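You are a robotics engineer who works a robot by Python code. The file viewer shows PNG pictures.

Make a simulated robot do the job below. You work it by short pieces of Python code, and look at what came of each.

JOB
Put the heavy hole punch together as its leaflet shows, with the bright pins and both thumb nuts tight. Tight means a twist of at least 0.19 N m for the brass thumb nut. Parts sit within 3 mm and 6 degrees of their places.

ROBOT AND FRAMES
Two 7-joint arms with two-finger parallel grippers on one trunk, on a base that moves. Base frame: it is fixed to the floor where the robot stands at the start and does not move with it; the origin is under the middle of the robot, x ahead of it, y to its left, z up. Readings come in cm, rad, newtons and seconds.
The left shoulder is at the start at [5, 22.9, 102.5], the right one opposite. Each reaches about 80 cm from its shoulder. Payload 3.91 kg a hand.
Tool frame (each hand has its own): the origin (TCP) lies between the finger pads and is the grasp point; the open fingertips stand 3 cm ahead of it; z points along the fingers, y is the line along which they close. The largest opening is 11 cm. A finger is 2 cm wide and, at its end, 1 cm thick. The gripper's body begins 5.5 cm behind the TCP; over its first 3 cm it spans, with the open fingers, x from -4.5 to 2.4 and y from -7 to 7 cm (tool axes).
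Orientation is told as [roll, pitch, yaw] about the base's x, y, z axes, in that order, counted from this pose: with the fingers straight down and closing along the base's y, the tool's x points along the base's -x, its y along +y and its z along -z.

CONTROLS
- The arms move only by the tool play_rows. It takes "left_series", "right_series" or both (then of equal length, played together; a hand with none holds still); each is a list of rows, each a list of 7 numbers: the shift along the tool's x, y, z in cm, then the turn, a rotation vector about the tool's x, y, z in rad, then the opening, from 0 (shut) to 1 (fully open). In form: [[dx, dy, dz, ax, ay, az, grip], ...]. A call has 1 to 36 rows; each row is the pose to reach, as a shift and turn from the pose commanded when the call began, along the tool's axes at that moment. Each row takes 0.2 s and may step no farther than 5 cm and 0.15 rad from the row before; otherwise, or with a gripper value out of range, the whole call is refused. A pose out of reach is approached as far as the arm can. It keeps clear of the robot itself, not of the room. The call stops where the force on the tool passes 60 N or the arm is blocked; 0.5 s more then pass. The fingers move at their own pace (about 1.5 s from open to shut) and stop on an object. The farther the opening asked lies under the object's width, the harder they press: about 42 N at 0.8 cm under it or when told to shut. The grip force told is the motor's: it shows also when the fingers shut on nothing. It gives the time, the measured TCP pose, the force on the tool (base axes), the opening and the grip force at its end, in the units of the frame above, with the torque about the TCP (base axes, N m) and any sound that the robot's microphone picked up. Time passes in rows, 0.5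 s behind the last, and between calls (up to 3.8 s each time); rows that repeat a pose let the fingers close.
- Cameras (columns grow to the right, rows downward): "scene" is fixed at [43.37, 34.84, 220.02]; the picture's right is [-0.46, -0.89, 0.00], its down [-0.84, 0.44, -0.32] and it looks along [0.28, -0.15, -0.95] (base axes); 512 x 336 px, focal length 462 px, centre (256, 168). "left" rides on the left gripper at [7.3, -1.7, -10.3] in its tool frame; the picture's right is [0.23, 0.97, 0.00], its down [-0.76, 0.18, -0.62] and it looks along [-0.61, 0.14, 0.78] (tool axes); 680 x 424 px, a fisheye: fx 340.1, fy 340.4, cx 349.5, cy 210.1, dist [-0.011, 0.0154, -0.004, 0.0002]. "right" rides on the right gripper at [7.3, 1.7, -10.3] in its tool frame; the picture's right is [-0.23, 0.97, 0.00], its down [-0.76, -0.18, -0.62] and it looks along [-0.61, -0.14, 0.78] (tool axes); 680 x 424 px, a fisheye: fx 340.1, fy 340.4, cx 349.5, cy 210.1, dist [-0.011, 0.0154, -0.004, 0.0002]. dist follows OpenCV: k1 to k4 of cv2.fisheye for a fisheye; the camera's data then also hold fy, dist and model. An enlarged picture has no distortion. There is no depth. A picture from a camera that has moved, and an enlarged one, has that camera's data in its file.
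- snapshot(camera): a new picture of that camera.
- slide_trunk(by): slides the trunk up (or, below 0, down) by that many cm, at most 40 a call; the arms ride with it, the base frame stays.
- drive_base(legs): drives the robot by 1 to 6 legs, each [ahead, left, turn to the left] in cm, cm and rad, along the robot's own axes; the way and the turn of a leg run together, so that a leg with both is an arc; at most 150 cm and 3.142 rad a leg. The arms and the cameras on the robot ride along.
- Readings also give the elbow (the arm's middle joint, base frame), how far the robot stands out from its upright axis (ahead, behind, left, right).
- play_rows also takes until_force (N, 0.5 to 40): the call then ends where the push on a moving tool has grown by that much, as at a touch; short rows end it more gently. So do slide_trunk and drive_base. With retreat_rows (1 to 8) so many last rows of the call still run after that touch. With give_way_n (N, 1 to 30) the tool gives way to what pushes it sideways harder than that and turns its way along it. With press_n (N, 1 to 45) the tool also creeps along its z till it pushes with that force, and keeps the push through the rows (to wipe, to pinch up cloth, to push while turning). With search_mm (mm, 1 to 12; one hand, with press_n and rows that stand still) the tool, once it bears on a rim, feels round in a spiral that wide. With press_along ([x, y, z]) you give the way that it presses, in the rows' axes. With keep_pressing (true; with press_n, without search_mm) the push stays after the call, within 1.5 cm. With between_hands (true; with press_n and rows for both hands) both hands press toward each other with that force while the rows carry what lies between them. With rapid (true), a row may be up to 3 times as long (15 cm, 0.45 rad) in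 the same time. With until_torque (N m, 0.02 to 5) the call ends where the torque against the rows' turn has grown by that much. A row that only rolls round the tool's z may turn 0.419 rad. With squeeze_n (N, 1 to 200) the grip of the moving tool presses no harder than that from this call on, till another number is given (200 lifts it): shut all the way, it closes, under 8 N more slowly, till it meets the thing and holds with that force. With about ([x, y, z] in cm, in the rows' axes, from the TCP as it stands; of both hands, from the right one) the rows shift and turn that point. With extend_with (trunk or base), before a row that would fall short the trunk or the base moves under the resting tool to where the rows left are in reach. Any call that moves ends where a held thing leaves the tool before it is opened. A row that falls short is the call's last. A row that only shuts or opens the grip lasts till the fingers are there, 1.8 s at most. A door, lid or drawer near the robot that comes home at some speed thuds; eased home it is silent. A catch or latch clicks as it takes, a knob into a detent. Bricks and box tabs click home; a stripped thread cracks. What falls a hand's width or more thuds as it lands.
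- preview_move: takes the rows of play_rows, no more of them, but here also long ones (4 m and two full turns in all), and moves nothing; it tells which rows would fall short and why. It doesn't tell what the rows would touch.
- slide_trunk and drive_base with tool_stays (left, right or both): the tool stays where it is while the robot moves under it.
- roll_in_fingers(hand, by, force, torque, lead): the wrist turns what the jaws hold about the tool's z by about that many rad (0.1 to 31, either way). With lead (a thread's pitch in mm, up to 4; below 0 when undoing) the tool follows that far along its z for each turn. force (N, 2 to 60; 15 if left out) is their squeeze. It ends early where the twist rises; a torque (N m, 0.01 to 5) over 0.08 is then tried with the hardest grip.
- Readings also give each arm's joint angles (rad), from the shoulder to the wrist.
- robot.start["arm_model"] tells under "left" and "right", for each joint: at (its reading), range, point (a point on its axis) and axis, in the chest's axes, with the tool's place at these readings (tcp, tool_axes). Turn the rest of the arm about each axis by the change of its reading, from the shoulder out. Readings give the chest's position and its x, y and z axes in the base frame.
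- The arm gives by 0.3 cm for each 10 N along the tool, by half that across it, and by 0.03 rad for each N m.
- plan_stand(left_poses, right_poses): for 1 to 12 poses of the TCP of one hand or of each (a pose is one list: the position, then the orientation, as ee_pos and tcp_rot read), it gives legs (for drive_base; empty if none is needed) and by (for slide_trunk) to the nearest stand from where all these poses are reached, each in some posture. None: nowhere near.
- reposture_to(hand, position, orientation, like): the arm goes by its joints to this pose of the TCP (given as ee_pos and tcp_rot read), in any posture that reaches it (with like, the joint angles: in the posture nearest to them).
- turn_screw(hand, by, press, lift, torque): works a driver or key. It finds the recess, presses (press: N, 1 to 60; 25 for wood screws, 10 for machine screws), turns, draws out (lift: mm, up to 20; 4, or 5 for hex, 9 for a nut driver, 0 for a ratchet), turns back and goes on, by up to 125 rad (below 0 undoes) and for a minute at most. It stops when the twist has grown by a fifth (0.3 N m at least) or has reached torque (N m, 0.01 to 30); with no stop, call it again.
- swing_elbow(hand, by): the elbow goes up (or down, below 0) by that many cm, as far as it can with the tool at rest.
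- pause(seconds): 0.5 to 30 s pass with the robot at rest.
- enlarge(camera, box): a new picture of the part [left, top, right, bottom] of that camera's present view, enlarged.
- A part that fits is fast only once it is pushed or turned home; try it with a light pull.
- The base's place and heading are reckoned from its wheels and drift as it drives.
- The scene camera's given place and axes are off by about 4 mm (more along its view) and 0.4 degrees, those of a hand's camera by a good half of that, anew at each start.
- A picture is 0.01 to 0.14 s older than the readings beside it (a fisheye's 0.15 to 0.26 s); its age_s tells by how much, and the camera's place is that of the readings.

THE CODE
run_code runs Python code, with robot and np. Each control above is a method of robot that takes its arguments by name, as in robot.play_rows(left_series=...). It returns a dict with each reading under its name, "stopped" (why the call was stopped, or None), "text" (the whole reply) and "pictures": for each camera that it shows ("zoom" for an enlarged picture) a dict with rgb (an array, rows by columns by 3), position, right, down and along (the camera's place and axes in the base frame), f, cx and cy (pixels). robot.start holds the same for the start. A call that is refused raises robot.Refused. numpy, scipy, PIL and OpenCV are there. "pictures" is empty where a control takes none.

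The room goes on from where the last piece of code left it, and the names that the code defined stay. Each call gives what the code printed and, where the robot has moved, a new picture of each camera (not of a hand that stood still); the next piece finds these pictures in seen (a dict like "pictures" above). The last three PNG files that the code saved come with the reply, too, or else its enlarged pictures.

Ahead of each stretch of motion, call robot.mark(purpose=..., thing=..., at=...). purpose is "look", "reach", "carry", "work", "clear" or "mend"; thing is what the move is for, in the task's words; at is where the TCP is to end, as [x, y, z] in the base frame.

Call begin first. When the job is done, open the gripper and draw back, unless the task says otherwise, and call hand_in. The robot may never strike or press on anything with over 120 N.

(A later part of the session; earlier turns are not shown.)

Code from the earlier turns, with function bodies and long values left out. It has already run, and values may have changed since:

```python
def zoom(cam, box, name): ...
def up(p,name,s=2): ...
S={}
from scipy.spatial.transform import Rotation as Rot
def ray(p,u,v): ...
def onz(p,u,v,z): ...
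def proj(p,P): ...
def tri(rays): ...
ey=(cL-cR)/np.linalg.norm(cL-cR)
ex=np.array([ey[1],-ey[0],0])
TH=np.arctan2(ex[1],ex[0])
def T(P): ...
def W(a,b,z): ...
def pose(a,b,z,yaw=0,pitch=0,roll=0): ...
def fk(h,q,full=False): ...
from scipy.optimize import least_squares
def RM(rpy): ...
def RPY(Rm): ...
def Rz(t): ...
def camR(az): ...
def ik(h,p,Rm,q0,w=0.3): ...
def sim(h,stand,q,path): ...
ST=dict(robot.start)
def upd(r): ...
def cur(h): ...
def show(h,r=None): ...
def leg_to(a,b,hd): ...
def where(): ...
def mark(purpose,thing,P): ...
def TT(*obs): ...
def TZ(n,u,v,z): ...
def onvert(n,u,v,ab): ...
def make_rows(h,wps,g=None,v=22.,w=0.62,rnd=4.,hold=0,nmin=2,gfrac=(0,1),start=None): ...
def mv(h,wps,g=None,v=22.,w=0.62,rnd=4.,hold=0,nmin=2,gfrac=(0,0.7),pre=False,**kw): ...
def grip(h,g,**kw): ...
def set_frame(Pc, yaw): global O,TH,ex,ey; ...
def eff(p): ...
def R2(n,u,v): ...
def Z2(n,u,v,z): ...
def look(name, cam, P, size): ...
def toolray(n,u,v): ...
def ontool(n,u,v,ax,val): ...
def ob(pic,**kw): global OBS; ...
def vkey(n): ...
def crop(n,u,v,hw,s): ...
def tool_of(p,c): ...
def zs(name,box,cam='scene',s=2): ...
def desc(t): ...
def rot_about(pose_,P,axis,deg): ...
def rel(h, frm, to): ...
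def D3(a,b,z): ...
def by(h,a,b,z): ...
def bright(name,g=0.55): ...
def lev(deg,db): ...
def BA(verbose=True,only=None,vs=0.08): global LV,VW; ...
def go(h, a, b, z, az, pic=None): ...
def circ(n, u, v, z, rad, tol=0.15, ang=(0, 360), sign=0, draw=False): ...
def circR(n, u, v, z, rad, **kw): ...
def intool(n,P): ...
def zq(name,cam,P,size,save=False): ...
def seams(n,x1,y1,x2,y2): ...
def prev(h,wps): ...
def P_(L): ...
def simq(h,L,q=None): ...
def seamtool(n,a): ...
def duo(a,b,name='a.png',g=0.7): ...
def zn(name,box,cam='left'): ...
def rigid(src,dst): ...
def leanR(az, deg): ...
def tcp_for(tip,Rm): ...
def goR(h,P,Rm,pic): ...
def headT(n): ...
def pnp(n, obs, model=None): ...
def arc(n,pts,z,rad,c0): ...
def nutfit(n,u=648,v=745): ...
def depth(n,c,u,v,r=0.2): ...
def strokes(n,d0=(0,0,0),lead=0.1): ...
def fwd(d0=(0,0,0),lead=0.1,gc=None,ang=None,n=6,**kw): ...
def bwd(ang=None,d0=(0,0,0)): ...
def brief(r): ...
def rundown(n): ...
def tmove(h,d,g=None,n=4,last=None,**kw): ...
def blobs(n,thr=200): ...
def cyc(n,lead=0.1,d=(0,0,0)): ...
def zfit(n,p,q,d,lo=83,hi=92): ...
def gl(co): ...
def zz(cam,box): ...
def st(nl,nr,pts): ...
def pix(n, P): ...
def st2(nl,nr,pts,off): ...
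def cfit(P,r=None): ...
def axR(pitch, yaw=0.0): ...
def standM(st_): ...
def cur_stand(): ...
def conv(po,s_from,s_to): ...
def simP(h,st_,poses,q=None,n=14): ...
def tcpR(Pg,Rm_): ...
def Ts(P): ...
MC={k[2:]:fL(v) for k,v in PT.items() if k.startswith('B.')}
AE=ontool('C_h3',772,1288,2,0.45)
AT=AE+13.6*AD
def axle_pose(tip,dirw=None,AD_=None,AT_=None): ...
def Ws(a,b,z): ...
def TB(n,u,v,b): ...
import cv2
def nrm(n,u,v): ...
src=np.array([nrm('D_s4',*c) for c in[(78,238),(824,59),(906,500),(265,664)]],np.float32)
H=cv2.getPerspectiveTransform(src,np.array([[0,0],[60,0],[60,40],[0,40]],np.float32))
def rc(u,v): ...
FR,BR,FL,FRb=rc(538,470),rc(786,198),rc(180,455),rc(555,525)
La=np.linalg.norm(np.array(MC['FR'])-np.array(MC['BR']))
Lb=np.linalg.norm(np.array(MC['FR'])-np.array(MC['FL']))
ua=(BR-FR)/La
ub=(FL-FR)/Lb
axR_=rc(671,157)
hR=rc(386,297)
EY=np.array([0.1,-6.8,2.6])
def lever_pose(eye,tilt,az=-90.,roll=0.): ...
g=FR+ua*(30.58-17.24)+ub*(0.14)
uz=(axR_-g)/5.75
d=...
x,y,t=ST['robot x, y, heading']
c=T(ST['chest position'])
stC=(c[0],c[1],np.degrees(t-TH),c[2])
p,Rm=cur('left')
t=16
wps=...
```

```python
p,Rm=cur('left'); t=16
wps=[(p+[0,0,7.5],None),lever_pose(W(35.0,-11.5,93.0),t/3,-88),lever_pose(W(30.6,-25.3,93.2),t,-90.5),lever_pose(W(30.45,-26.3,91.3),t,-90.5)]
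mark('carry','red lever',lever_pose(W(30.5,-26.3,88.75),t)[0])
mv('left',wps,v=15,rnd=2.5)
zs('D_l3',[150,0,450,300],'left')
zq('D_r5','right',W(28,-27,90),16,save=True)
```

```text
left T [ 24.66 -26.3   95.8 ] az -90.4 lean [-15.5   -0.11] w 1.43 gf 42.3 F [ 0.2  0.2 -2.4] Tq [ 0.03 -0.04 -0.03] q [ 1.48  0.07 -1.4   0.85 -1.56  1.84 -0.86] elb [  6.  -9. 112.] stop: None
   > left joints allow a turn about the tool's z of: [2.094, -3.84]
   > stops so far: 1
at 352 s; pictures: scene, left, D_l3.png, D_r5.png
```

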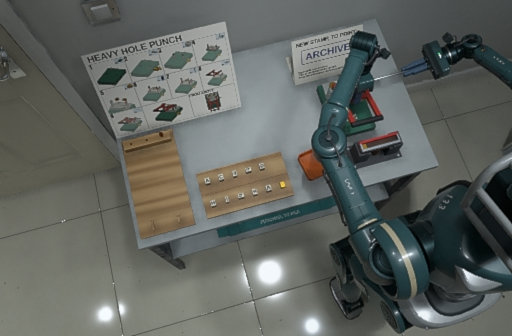

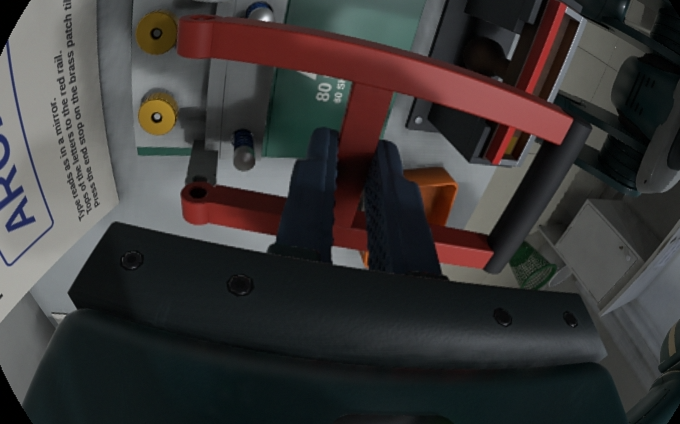

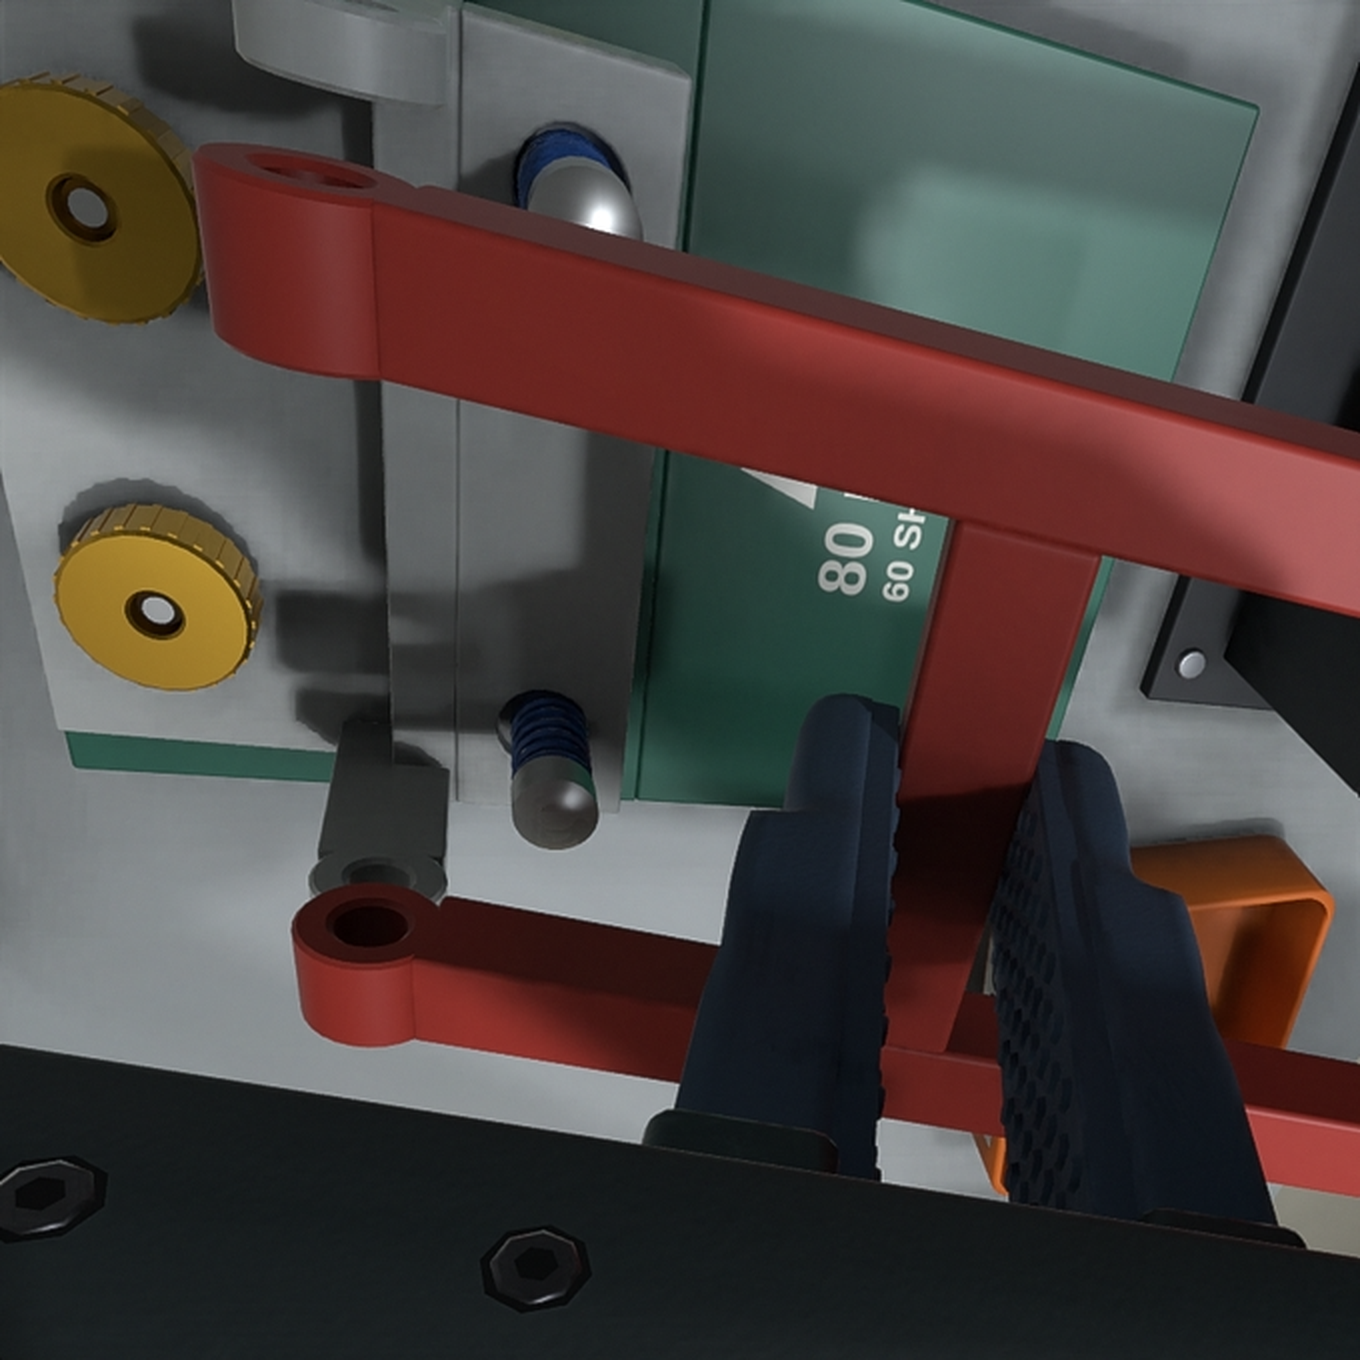

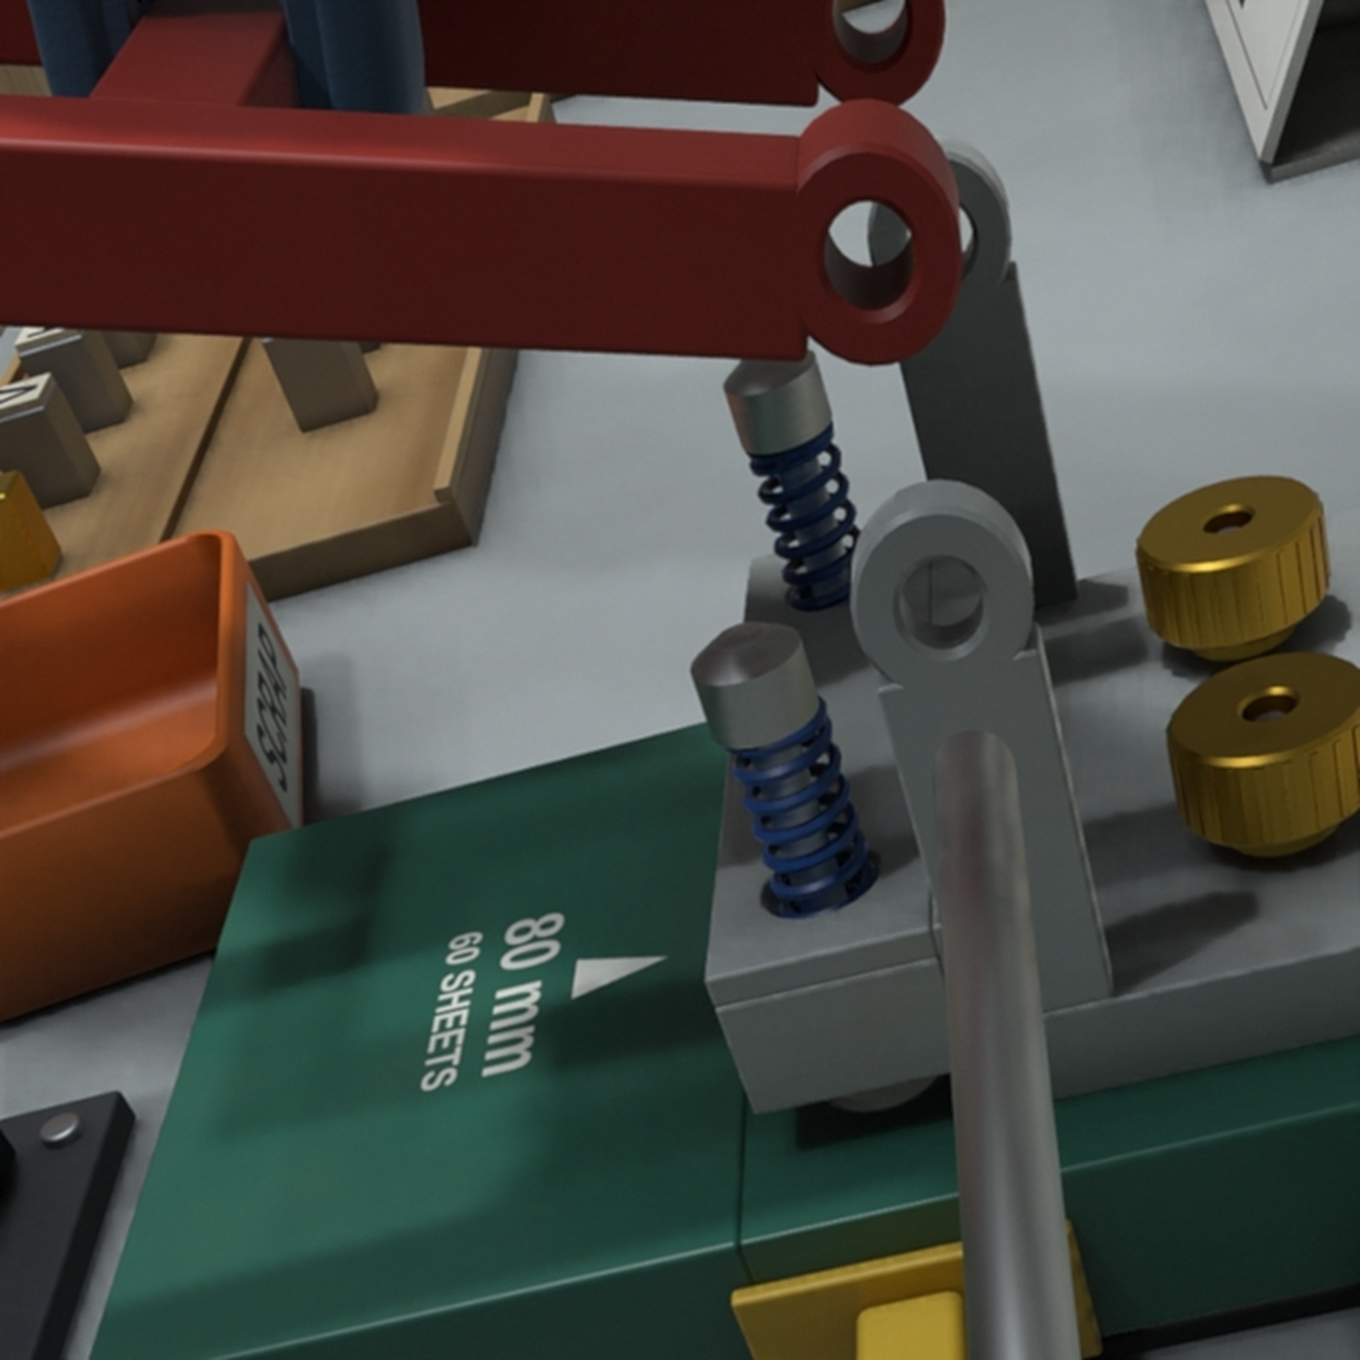

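```python
zs('D_l4',[60,0,500,200],'left')
zq('D_r6','right',W(27,-29,86.5),26,save=True)
zs('D_r7',[120,0,560,200],'right')
```

```text
at 352 s; pictures: D_l4.png, D_r6.png, D_r7.png
```

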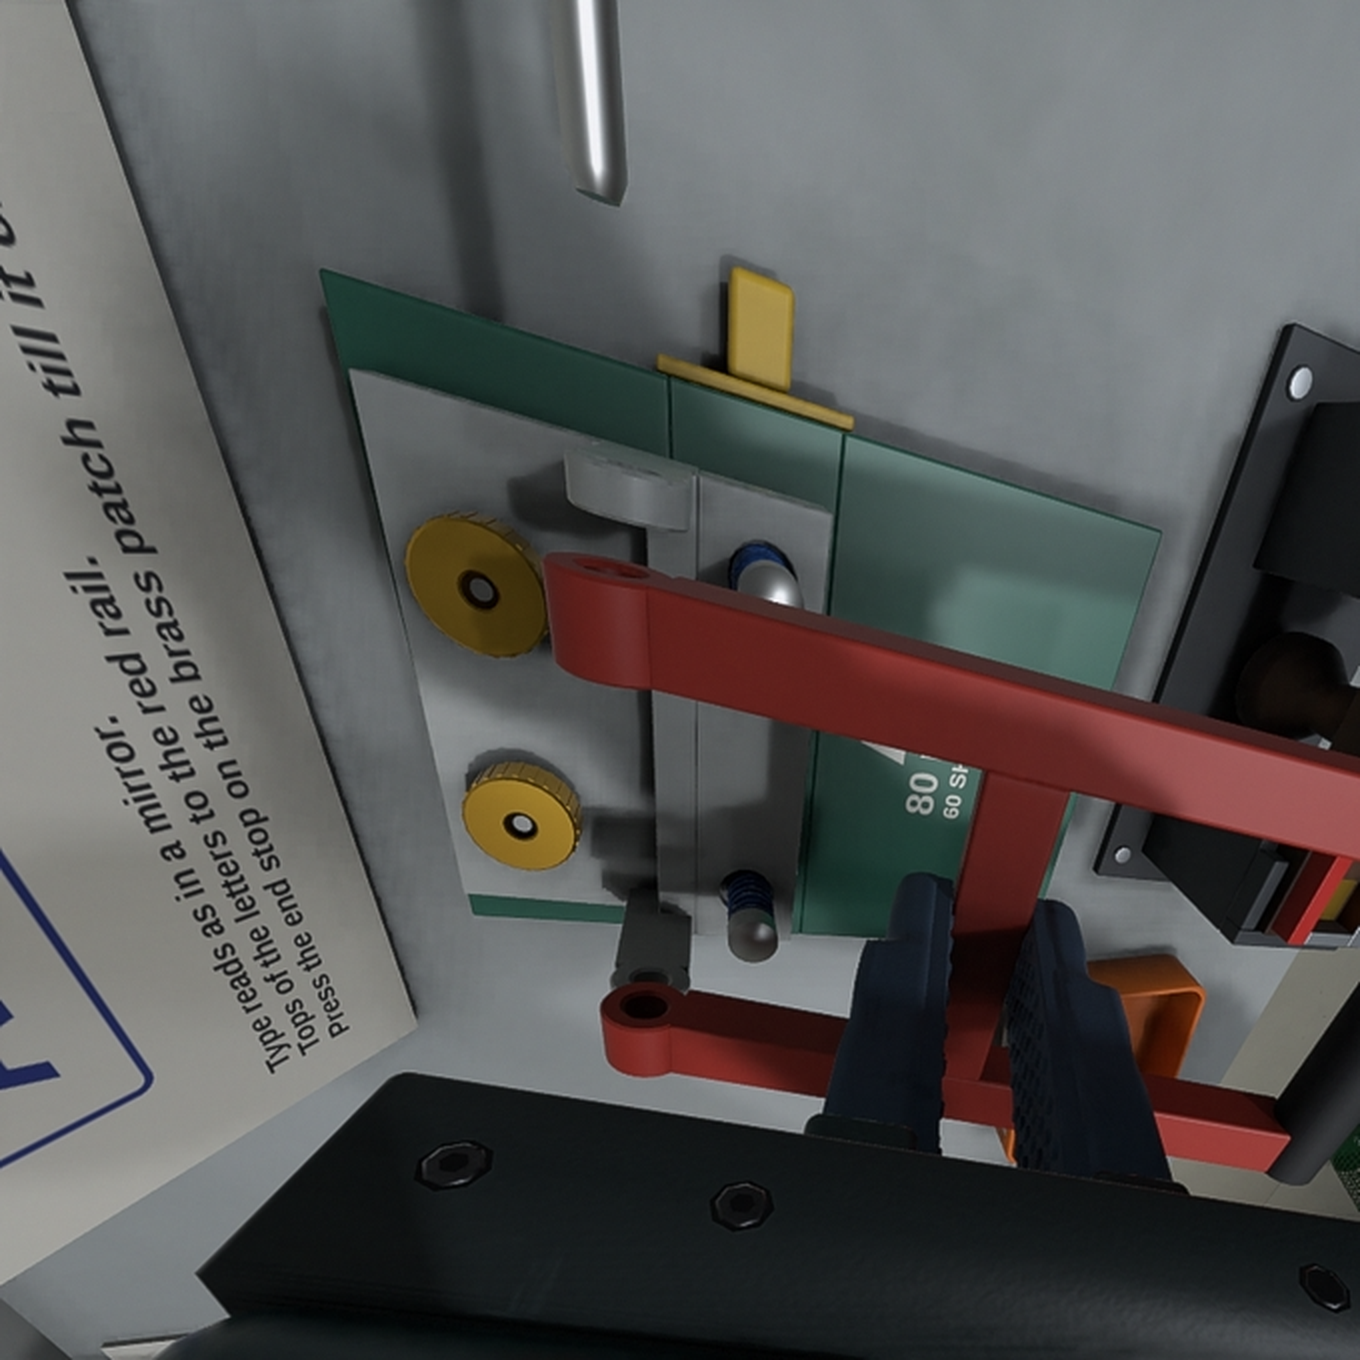

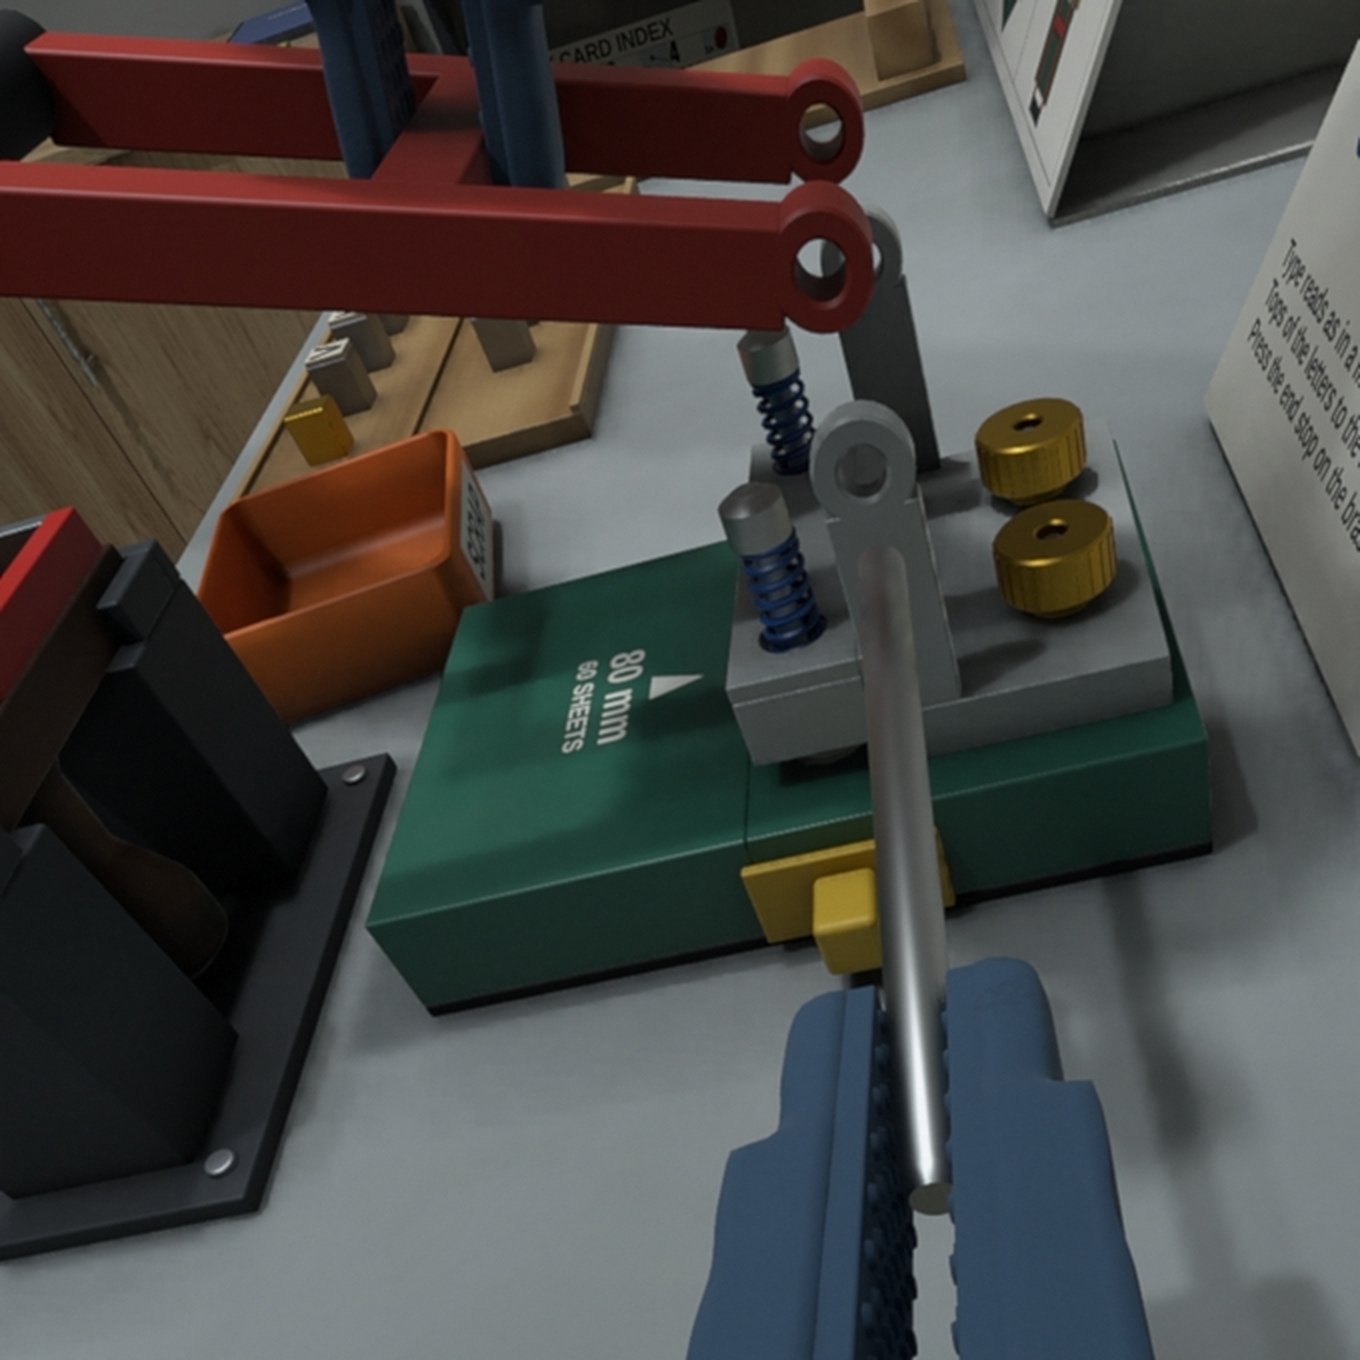

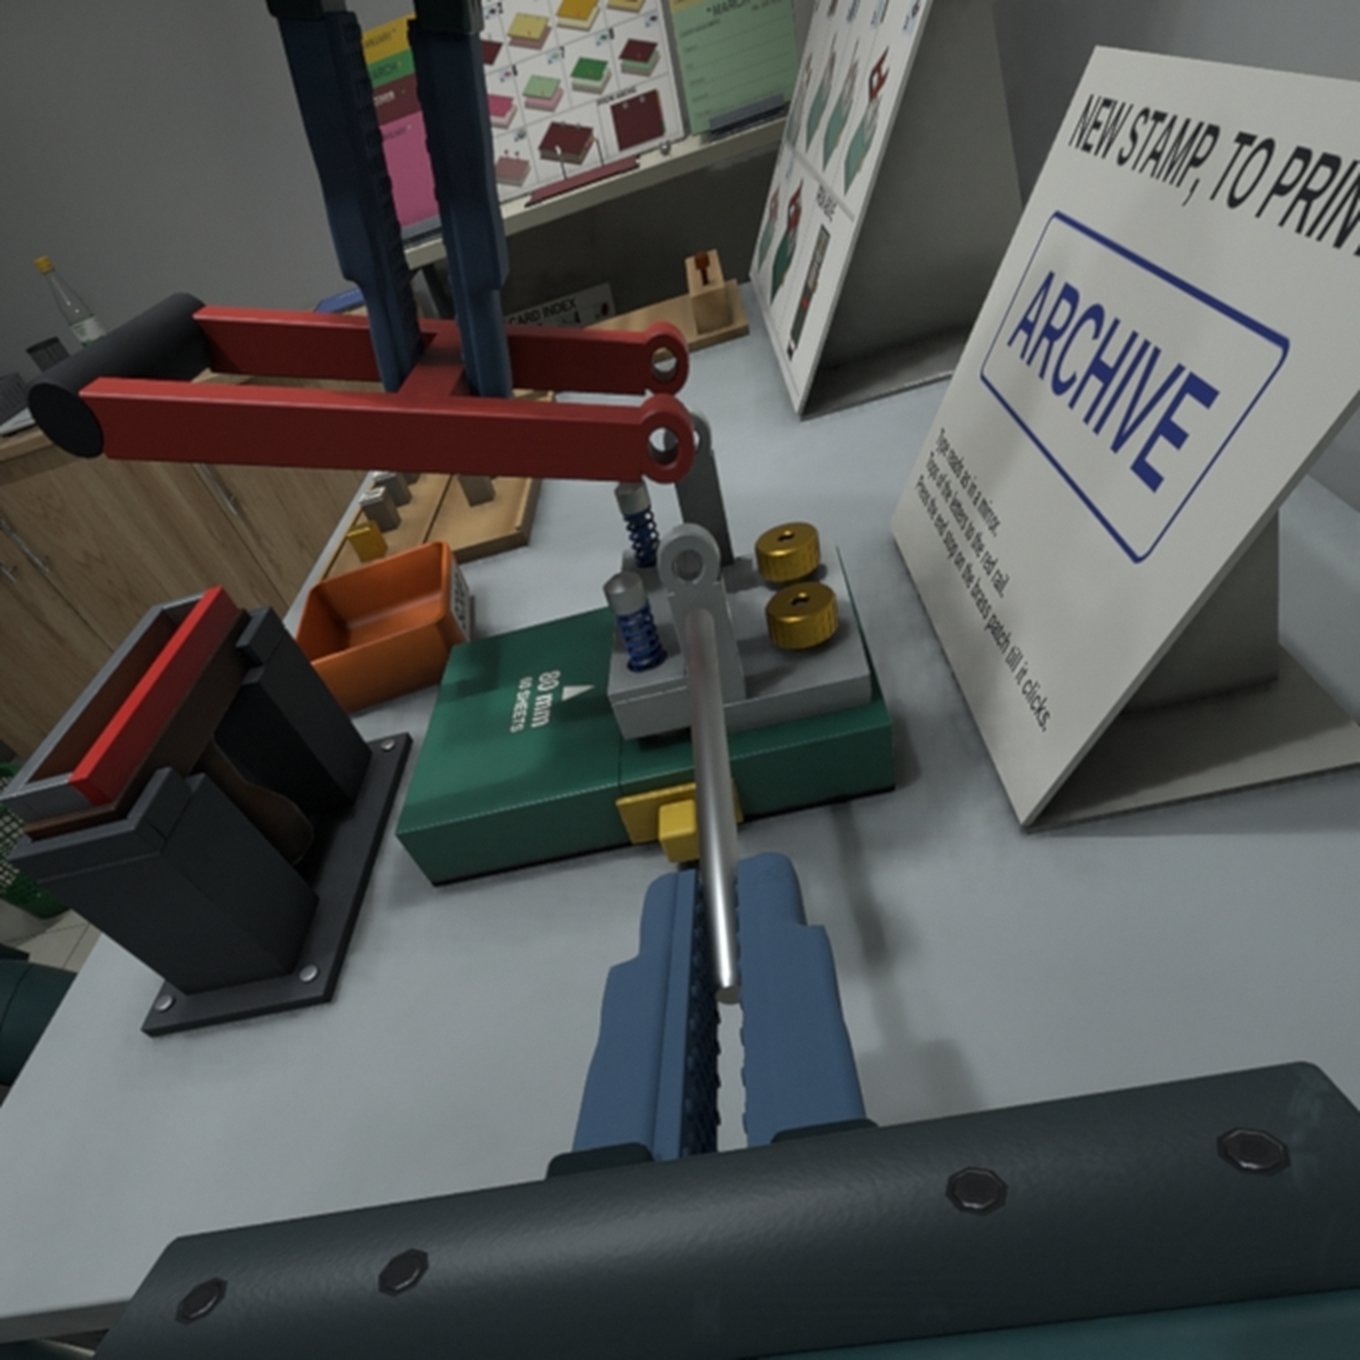

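```python
def model(q):
    zb=83.03; aF,aB,wb=17.24,36.2,6.92; c=-26.3
    hF,hB,hw,zF,zB,ea,ez,eo,ei,hb,hyaw,sF,sB=q
    M=dict(FR=(aF,c-wb,zb),FL=(aF,c+wb,zb),BR=(aB,c-wb,zb),BL=(aB,c+wb,zb),seamFR=(sF,c-wb,zb),seamFL=(sF,c+wb,zb),seamBR=(sB,c-wb,zb),tip=(25.0,c,83.04),FRb=(aF,c-wb,80.13),BRb=(aB,c-wb,80.13))
    Hh=dict(HFR=(hF,-hw,zF),HFL=(hF,hw,zF),HBR=(hB,-hw,zB),HBL=(hB,hw,zB),eRo=(ea,-eo,ez),eLi=(ea,ei,ez),eRi=(ea,-ei,ez),eLo=(ea,eo,ez))
    for k,(a,b,z) in Hh.items(): M[k]=(a-b*hyaw,c+hb+b+(a-33.85)*hyaw,z)
    return {k:np.array(v) for k,v in M.items()}
RT=np.column_stack([ex,ey,[0,0,1.]])
def toolT(n): p,Rm=S[n]['tool']; return T(p),RT.T@Rm
def rres(pose,n,u,v,P):
    o,d=toolray(n,u,v); o=pose[0]+pose[1]@o; d=pose[1]@d; d/=np.linalg.norm(d); w=P-o; return (w/np.linalg.norm(w)-d)*1000
obsL=[('D_l4',k,*uv) for k,uv in dict(BR=(320,268),FR=(1161,531),BL=(473,915),seamBR=(669,377),seamFR=(843,434),seamFL=(802,933),HFR=(833,513),HBR=(349,368),eRo=(627,463),atip=(600,200)).items()]+\
     [('D_l3',k,*uv) for k,uv in dict(HFL=(619,812),HBL=(62,730),eLi=(379,882),nR=(82,208),nL=(155,614),yRo=(311,171),yLi=(371,923),FR=(1259,105),BL=(73,767),HFR=(691,73)).items()]
obsR=[('D_r6',k,*uv) for k,uv in dict(FR=(368,925),BR=(1207,738),FL=(465,608),seamFR=(745,838),tip=(702,677),FRb=(435,1016),BRb=(1212,851),yLi=(822,127)).items()]+\
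     [('D_r2',k,*uv) for k,uv in dict(HFR=(404,1005),HBR=(1310,935),HFL=(453,508),HBL=(1185,449),eRo=(682,568),eLi=(679,128),nR=(1070,682),nL=(1020,461),atip=(718,742)).items()]+[('D_r5','yRo',872,255)]
free=['nR','nL','yRo','yLi','atip']; f0=np.array([[33.85,-28.95,86],[33.85,-23.75,86],[30.4,-31,91.3],[30.4,-23,91.3],[30.6,-35,88.75]])
q0=np.array([26.9,36,5.7,85.45,84.3,30.58,88.75,5.7,5.0,0,0,26.34,30.15])
def ap(t,x): return t[0]+x[:3],Rot.from_rotvec(x[3:]).as_matrix()@t[1]
tL,tR=toolT('D_l4'),toolT('D_r6')
def res(x):
    M=model(x[12:25]); M.update(dict(zip(free,x[25:].reshape(-1,3))))
    L,R_=ap(tL,x[:6]),ap(tR,x[6:12])
    return np.concatenate([rres(L,n,u,v,M[k]) for n,k,u,v in obsL]+[rres(R_,n,u,v,M[k]) for n,k,u,v in obsR])
sol=least_squares(res,np.r_[np.zeros(12),q0,f0.ravel()]); x=sol.x
print('L corr',x[:3].round(2),np.degrees(x[3:6]).round(2)); print('R corr',x[6:9].round(2),np.degrees(x[9:12]).round(2))
print(dict(zip('hF,hB,hw,zF,zB,ea,ez,eo,ei,hb,hyaw,sF,sB'.split(','),x[12:25].round(3))))
print(dict(zip(free,x[25:].reshape(-1,3).round(2))))
print([(o[1],round(float(np.linalg.norm(r)),1)) for o,r in zip(obsL+obsR,sol.fun.reshape(-1,3))])
MP=model(x[12:25]); MP.update(dict(zip(free[:2],x[25:31].reshape(-1,3))))
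PL,PR=ap(tL,x[:6]),ap(tR,x[6:12])
F_=dict(zip(free,x[25:].reshape(-1,3)))
print('eyes in L tool',[(PL[1].T@(F_[k]-PL[0])).round(2) for k in('yRo','yLi')],'axle tip in R tool',(PR[1].T@(F_['atip']-PR[0])).round(2),AT)
print('axle by tool',(PR[0]+PR[1]@AE).round(2),(PR[0]+PR[1]@AT).round(2), {k:MP[k].round(2) for k in('eRo','eRi','eLi','eLo')})
```

```text
L corr [0.1  0.7  0.21] [-0.87  0.27  0.5 ]
R corr [0.51 0.33 0.12] [0.1  0.21 0.82]
{'hF': np.float64(26.836), 'hB': np.float64(35.812), 'hw': np.float64(5.565), 'zF': np.float64(85.647), 'zB': np.float64(84.192), 'ea': np.float64(30.648), 'ez': np.float64(88.96), 'eo': np.float64(5.547), 'ei': np.float64(5.049), 'hb': np.float64(0.007), 'hyaw': np.float64(-0.017), 'sF': np.float64(26.295), 'sB': np.float64(30.134)}
{'nR': array([ 33.86, -28.84,  85.71]), 'nL': array([ 33.84, -23.65,  85.72]), 'yRo': array([ 30.61, -30.59,  91.74]), 'yLi': array([ 30.59, -22.46,  91.72]), 'atip': array([ 30.73, -34.72,  88.83])}
[('BR', 1.4), ('FR', 0.9), ('BL', 0.6), ('seamBR', 0.9), ('seamFR', 1.7), ('seamFL', 0.7), ('HFR', 1.5), ('HBR', 1.1), ('eRo', 0.5), ('atip', 0.5), ('HFL', 1.1), ('HBL', 2.0), ('eLi', 0.2), ('nR', 0.2), ('nL', 0.0), ('yRo', 0.4), ('yLi', 0.0), ('FR', 0.5), ('BL', 0.2), ('HFR', 0.4), ('FR', 0.8), ('BR', 1.3), ('FL', 0.5), ('seamFR', 1.6), ('tip', 2.4), ('FRb', 1.1), ('BRb', 0.5), ('yLi', 0.1), ('HFR', 0.8), ('HBR', 0.7), ('HFL', 0.3), ('HBL', 1.3), ('eRo', 0.7), ('eLi', 0.4), ('nR', 0.2), ('nL', 0.1), ('atip', 0.7), ('yRo', 0.8)]
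eyes in L tool [array([ 4.84, -6.82,  2.67]), array([-3.28, -6.77,  2.54])] axle tip in R tool [ 3.31  0.   13.66] [ 3.365  0.039 13.547]
axle by tool [ 30.91 -48.42  88.9 ] [ 30.76 -34.82  88.91] {'eRo': array([ 30.55, -31.78,  88.96]), 'eRi': array([ 30.56, -31.29,  88.96]), 'eLi': array([ 30.74, -21.19,  88.96]), 'eLo': array([ 30.74, -20.69,  88.96])}
at 352 s; pictures: none, as the robot has not moved
```

```python
def onplane(pose,n,u,v,ax,val):
    o,d=toolray(n,u,v); o=pose[0]+pose[1]@o; d=pose[1]@d; return o+d*(val-o[ax])/d[ax]
print([onplane(PL,'D_l4',u,v,2,88.87).round(2) for u,v in[(599,180),(581,0)]])
AX0=(MP['eRo']+MP['eLo'])/2; AXD=(MP['eLo']-MP['eRo']); AXD/=np.linalg.norm(AXD); print(AX0,AXD)
YR=np.array([4.84,-6.82,2.66]); YL=np.array([-3.28,-6.77,2.55]); YD=(YL-YR)/np.linalg.norm(YL-YR); YC=YR+YD*4.72
AT2=np.array([3.33,0.02,13.6]); AD2=(AT2-AE)/np.linalg.norm(AT2-AE)
def align(pose,pt,dr,Pt,Dt):
    d=pose[1]@dr; ax=np.cross(d,Dt); Rn=Rot.from_rotvec(ax/np.linalg.norm(ax)*np.arcsin(np.linalg.norm(ax))).as_matrix()@pose[1]
    return Pt-Rn@pt,Rn
def row(pose,tg,g): return [float(v) for v in list(pose[1].T@(tg[0]-pose[0]))+list(Rot.from_matrix(pose[1].T@tg[1]).as_rotvec())+[g]]
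def lerp(p,q,s): return p[0]+(q[0]-p[0])*s,p[1]@Rot.from_rotvec(Rot.from_matrix(p[1].T@q[1]).as_rotvec()*s).as_matrix()
TL=align(PL,YC,YD,AX0,AXD); TR=align(PR,AT2,AD2,MP['eRo']-AXD*1.0,AXD)
print('L',(TL[0]-PL[0]).round(2),'R',(TR[0]-PR[0]).round(2))
dz=PL[0][2]-TL[0][2]
Ls=[];Rs_=[]
for s,zf,sr in zip([.5,.9,1,1,1,1,1],[.04,.14,.30,.50,.72,.9,1],[.08,.25,.45,.65,.82,.95,1]):
    q=lerp(PL,TL,s); q[0][2]=PL[0][2]-dz*zf
    Ls.append(row(PL,q,0)); Rs_.append(row(PR,lerp(PR,TR,sr),0))
print(np.round(Ls[-1],3),np.round(Rs_[-1],3))
pl,Rl=cur('left'); mark('carry','red lever',pl+Rl@np.array(Ls[-1][:3]))
r=upd(robot.play_rows(left_series=Ls,right_series=Rs_,until_force=3.5)); show('left',r); show('right')
zs('D_l5',[60,0,500,200],'left'); zs('D_l6',[110,0,330,220],'left')
zq('D_r8','right',W(27,-29,86.5),24,save=True)
```

```text
[array([ 30.71, -34.91,  88.87]), array([ 30.78, -36.42,  88.87])]
[ 30.648 -26.237  88.96 ] [0.017 1.    0.   ]
L [ 0.05 -0.27 -2.77] R [-0.62  1.99  0.06]
[ 0.219 -0.814  2.649 -0.    -0.01   0.018  0.   ] [ 0.59  -0.589  1.912 -0.029  0.003  0.008  0.   ]
left T [ 24.63 -26.29  93.09] az -91.8 lean [-15.67   0.32] w 1.43 gf 42.3 F [-1.2  0.7  1.5] Tq [ 0.07 -0.11  0.01] q [ 1.44  0.06 -1.43  0.83 -1.58  1.8  -0.9 ] elb [  5.  -9. 111.] stop: None
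   > left joints allow a turn about the tool's z of: [2.094, -3.84]
   > right joints allow a turn about the tool's z of: [5.236, -1.396]
   > stops so far: 1
right T [ 30.06 -47.05  89.27] az 88.5 lean [ 1.53 55.23] w 0.67 gf 41.6 F [-0.4  0.9  0.4] Tq [-0.07  0.02  0.03] q [ 1.11  0.69 -1.42  0.96 -0.36  1.14 -1.81] elb [  2. -73. 104.] stop: None
at 354 s; pictures: scene, right, left, D_l5.png, D_l6.png, D_r8.png
```

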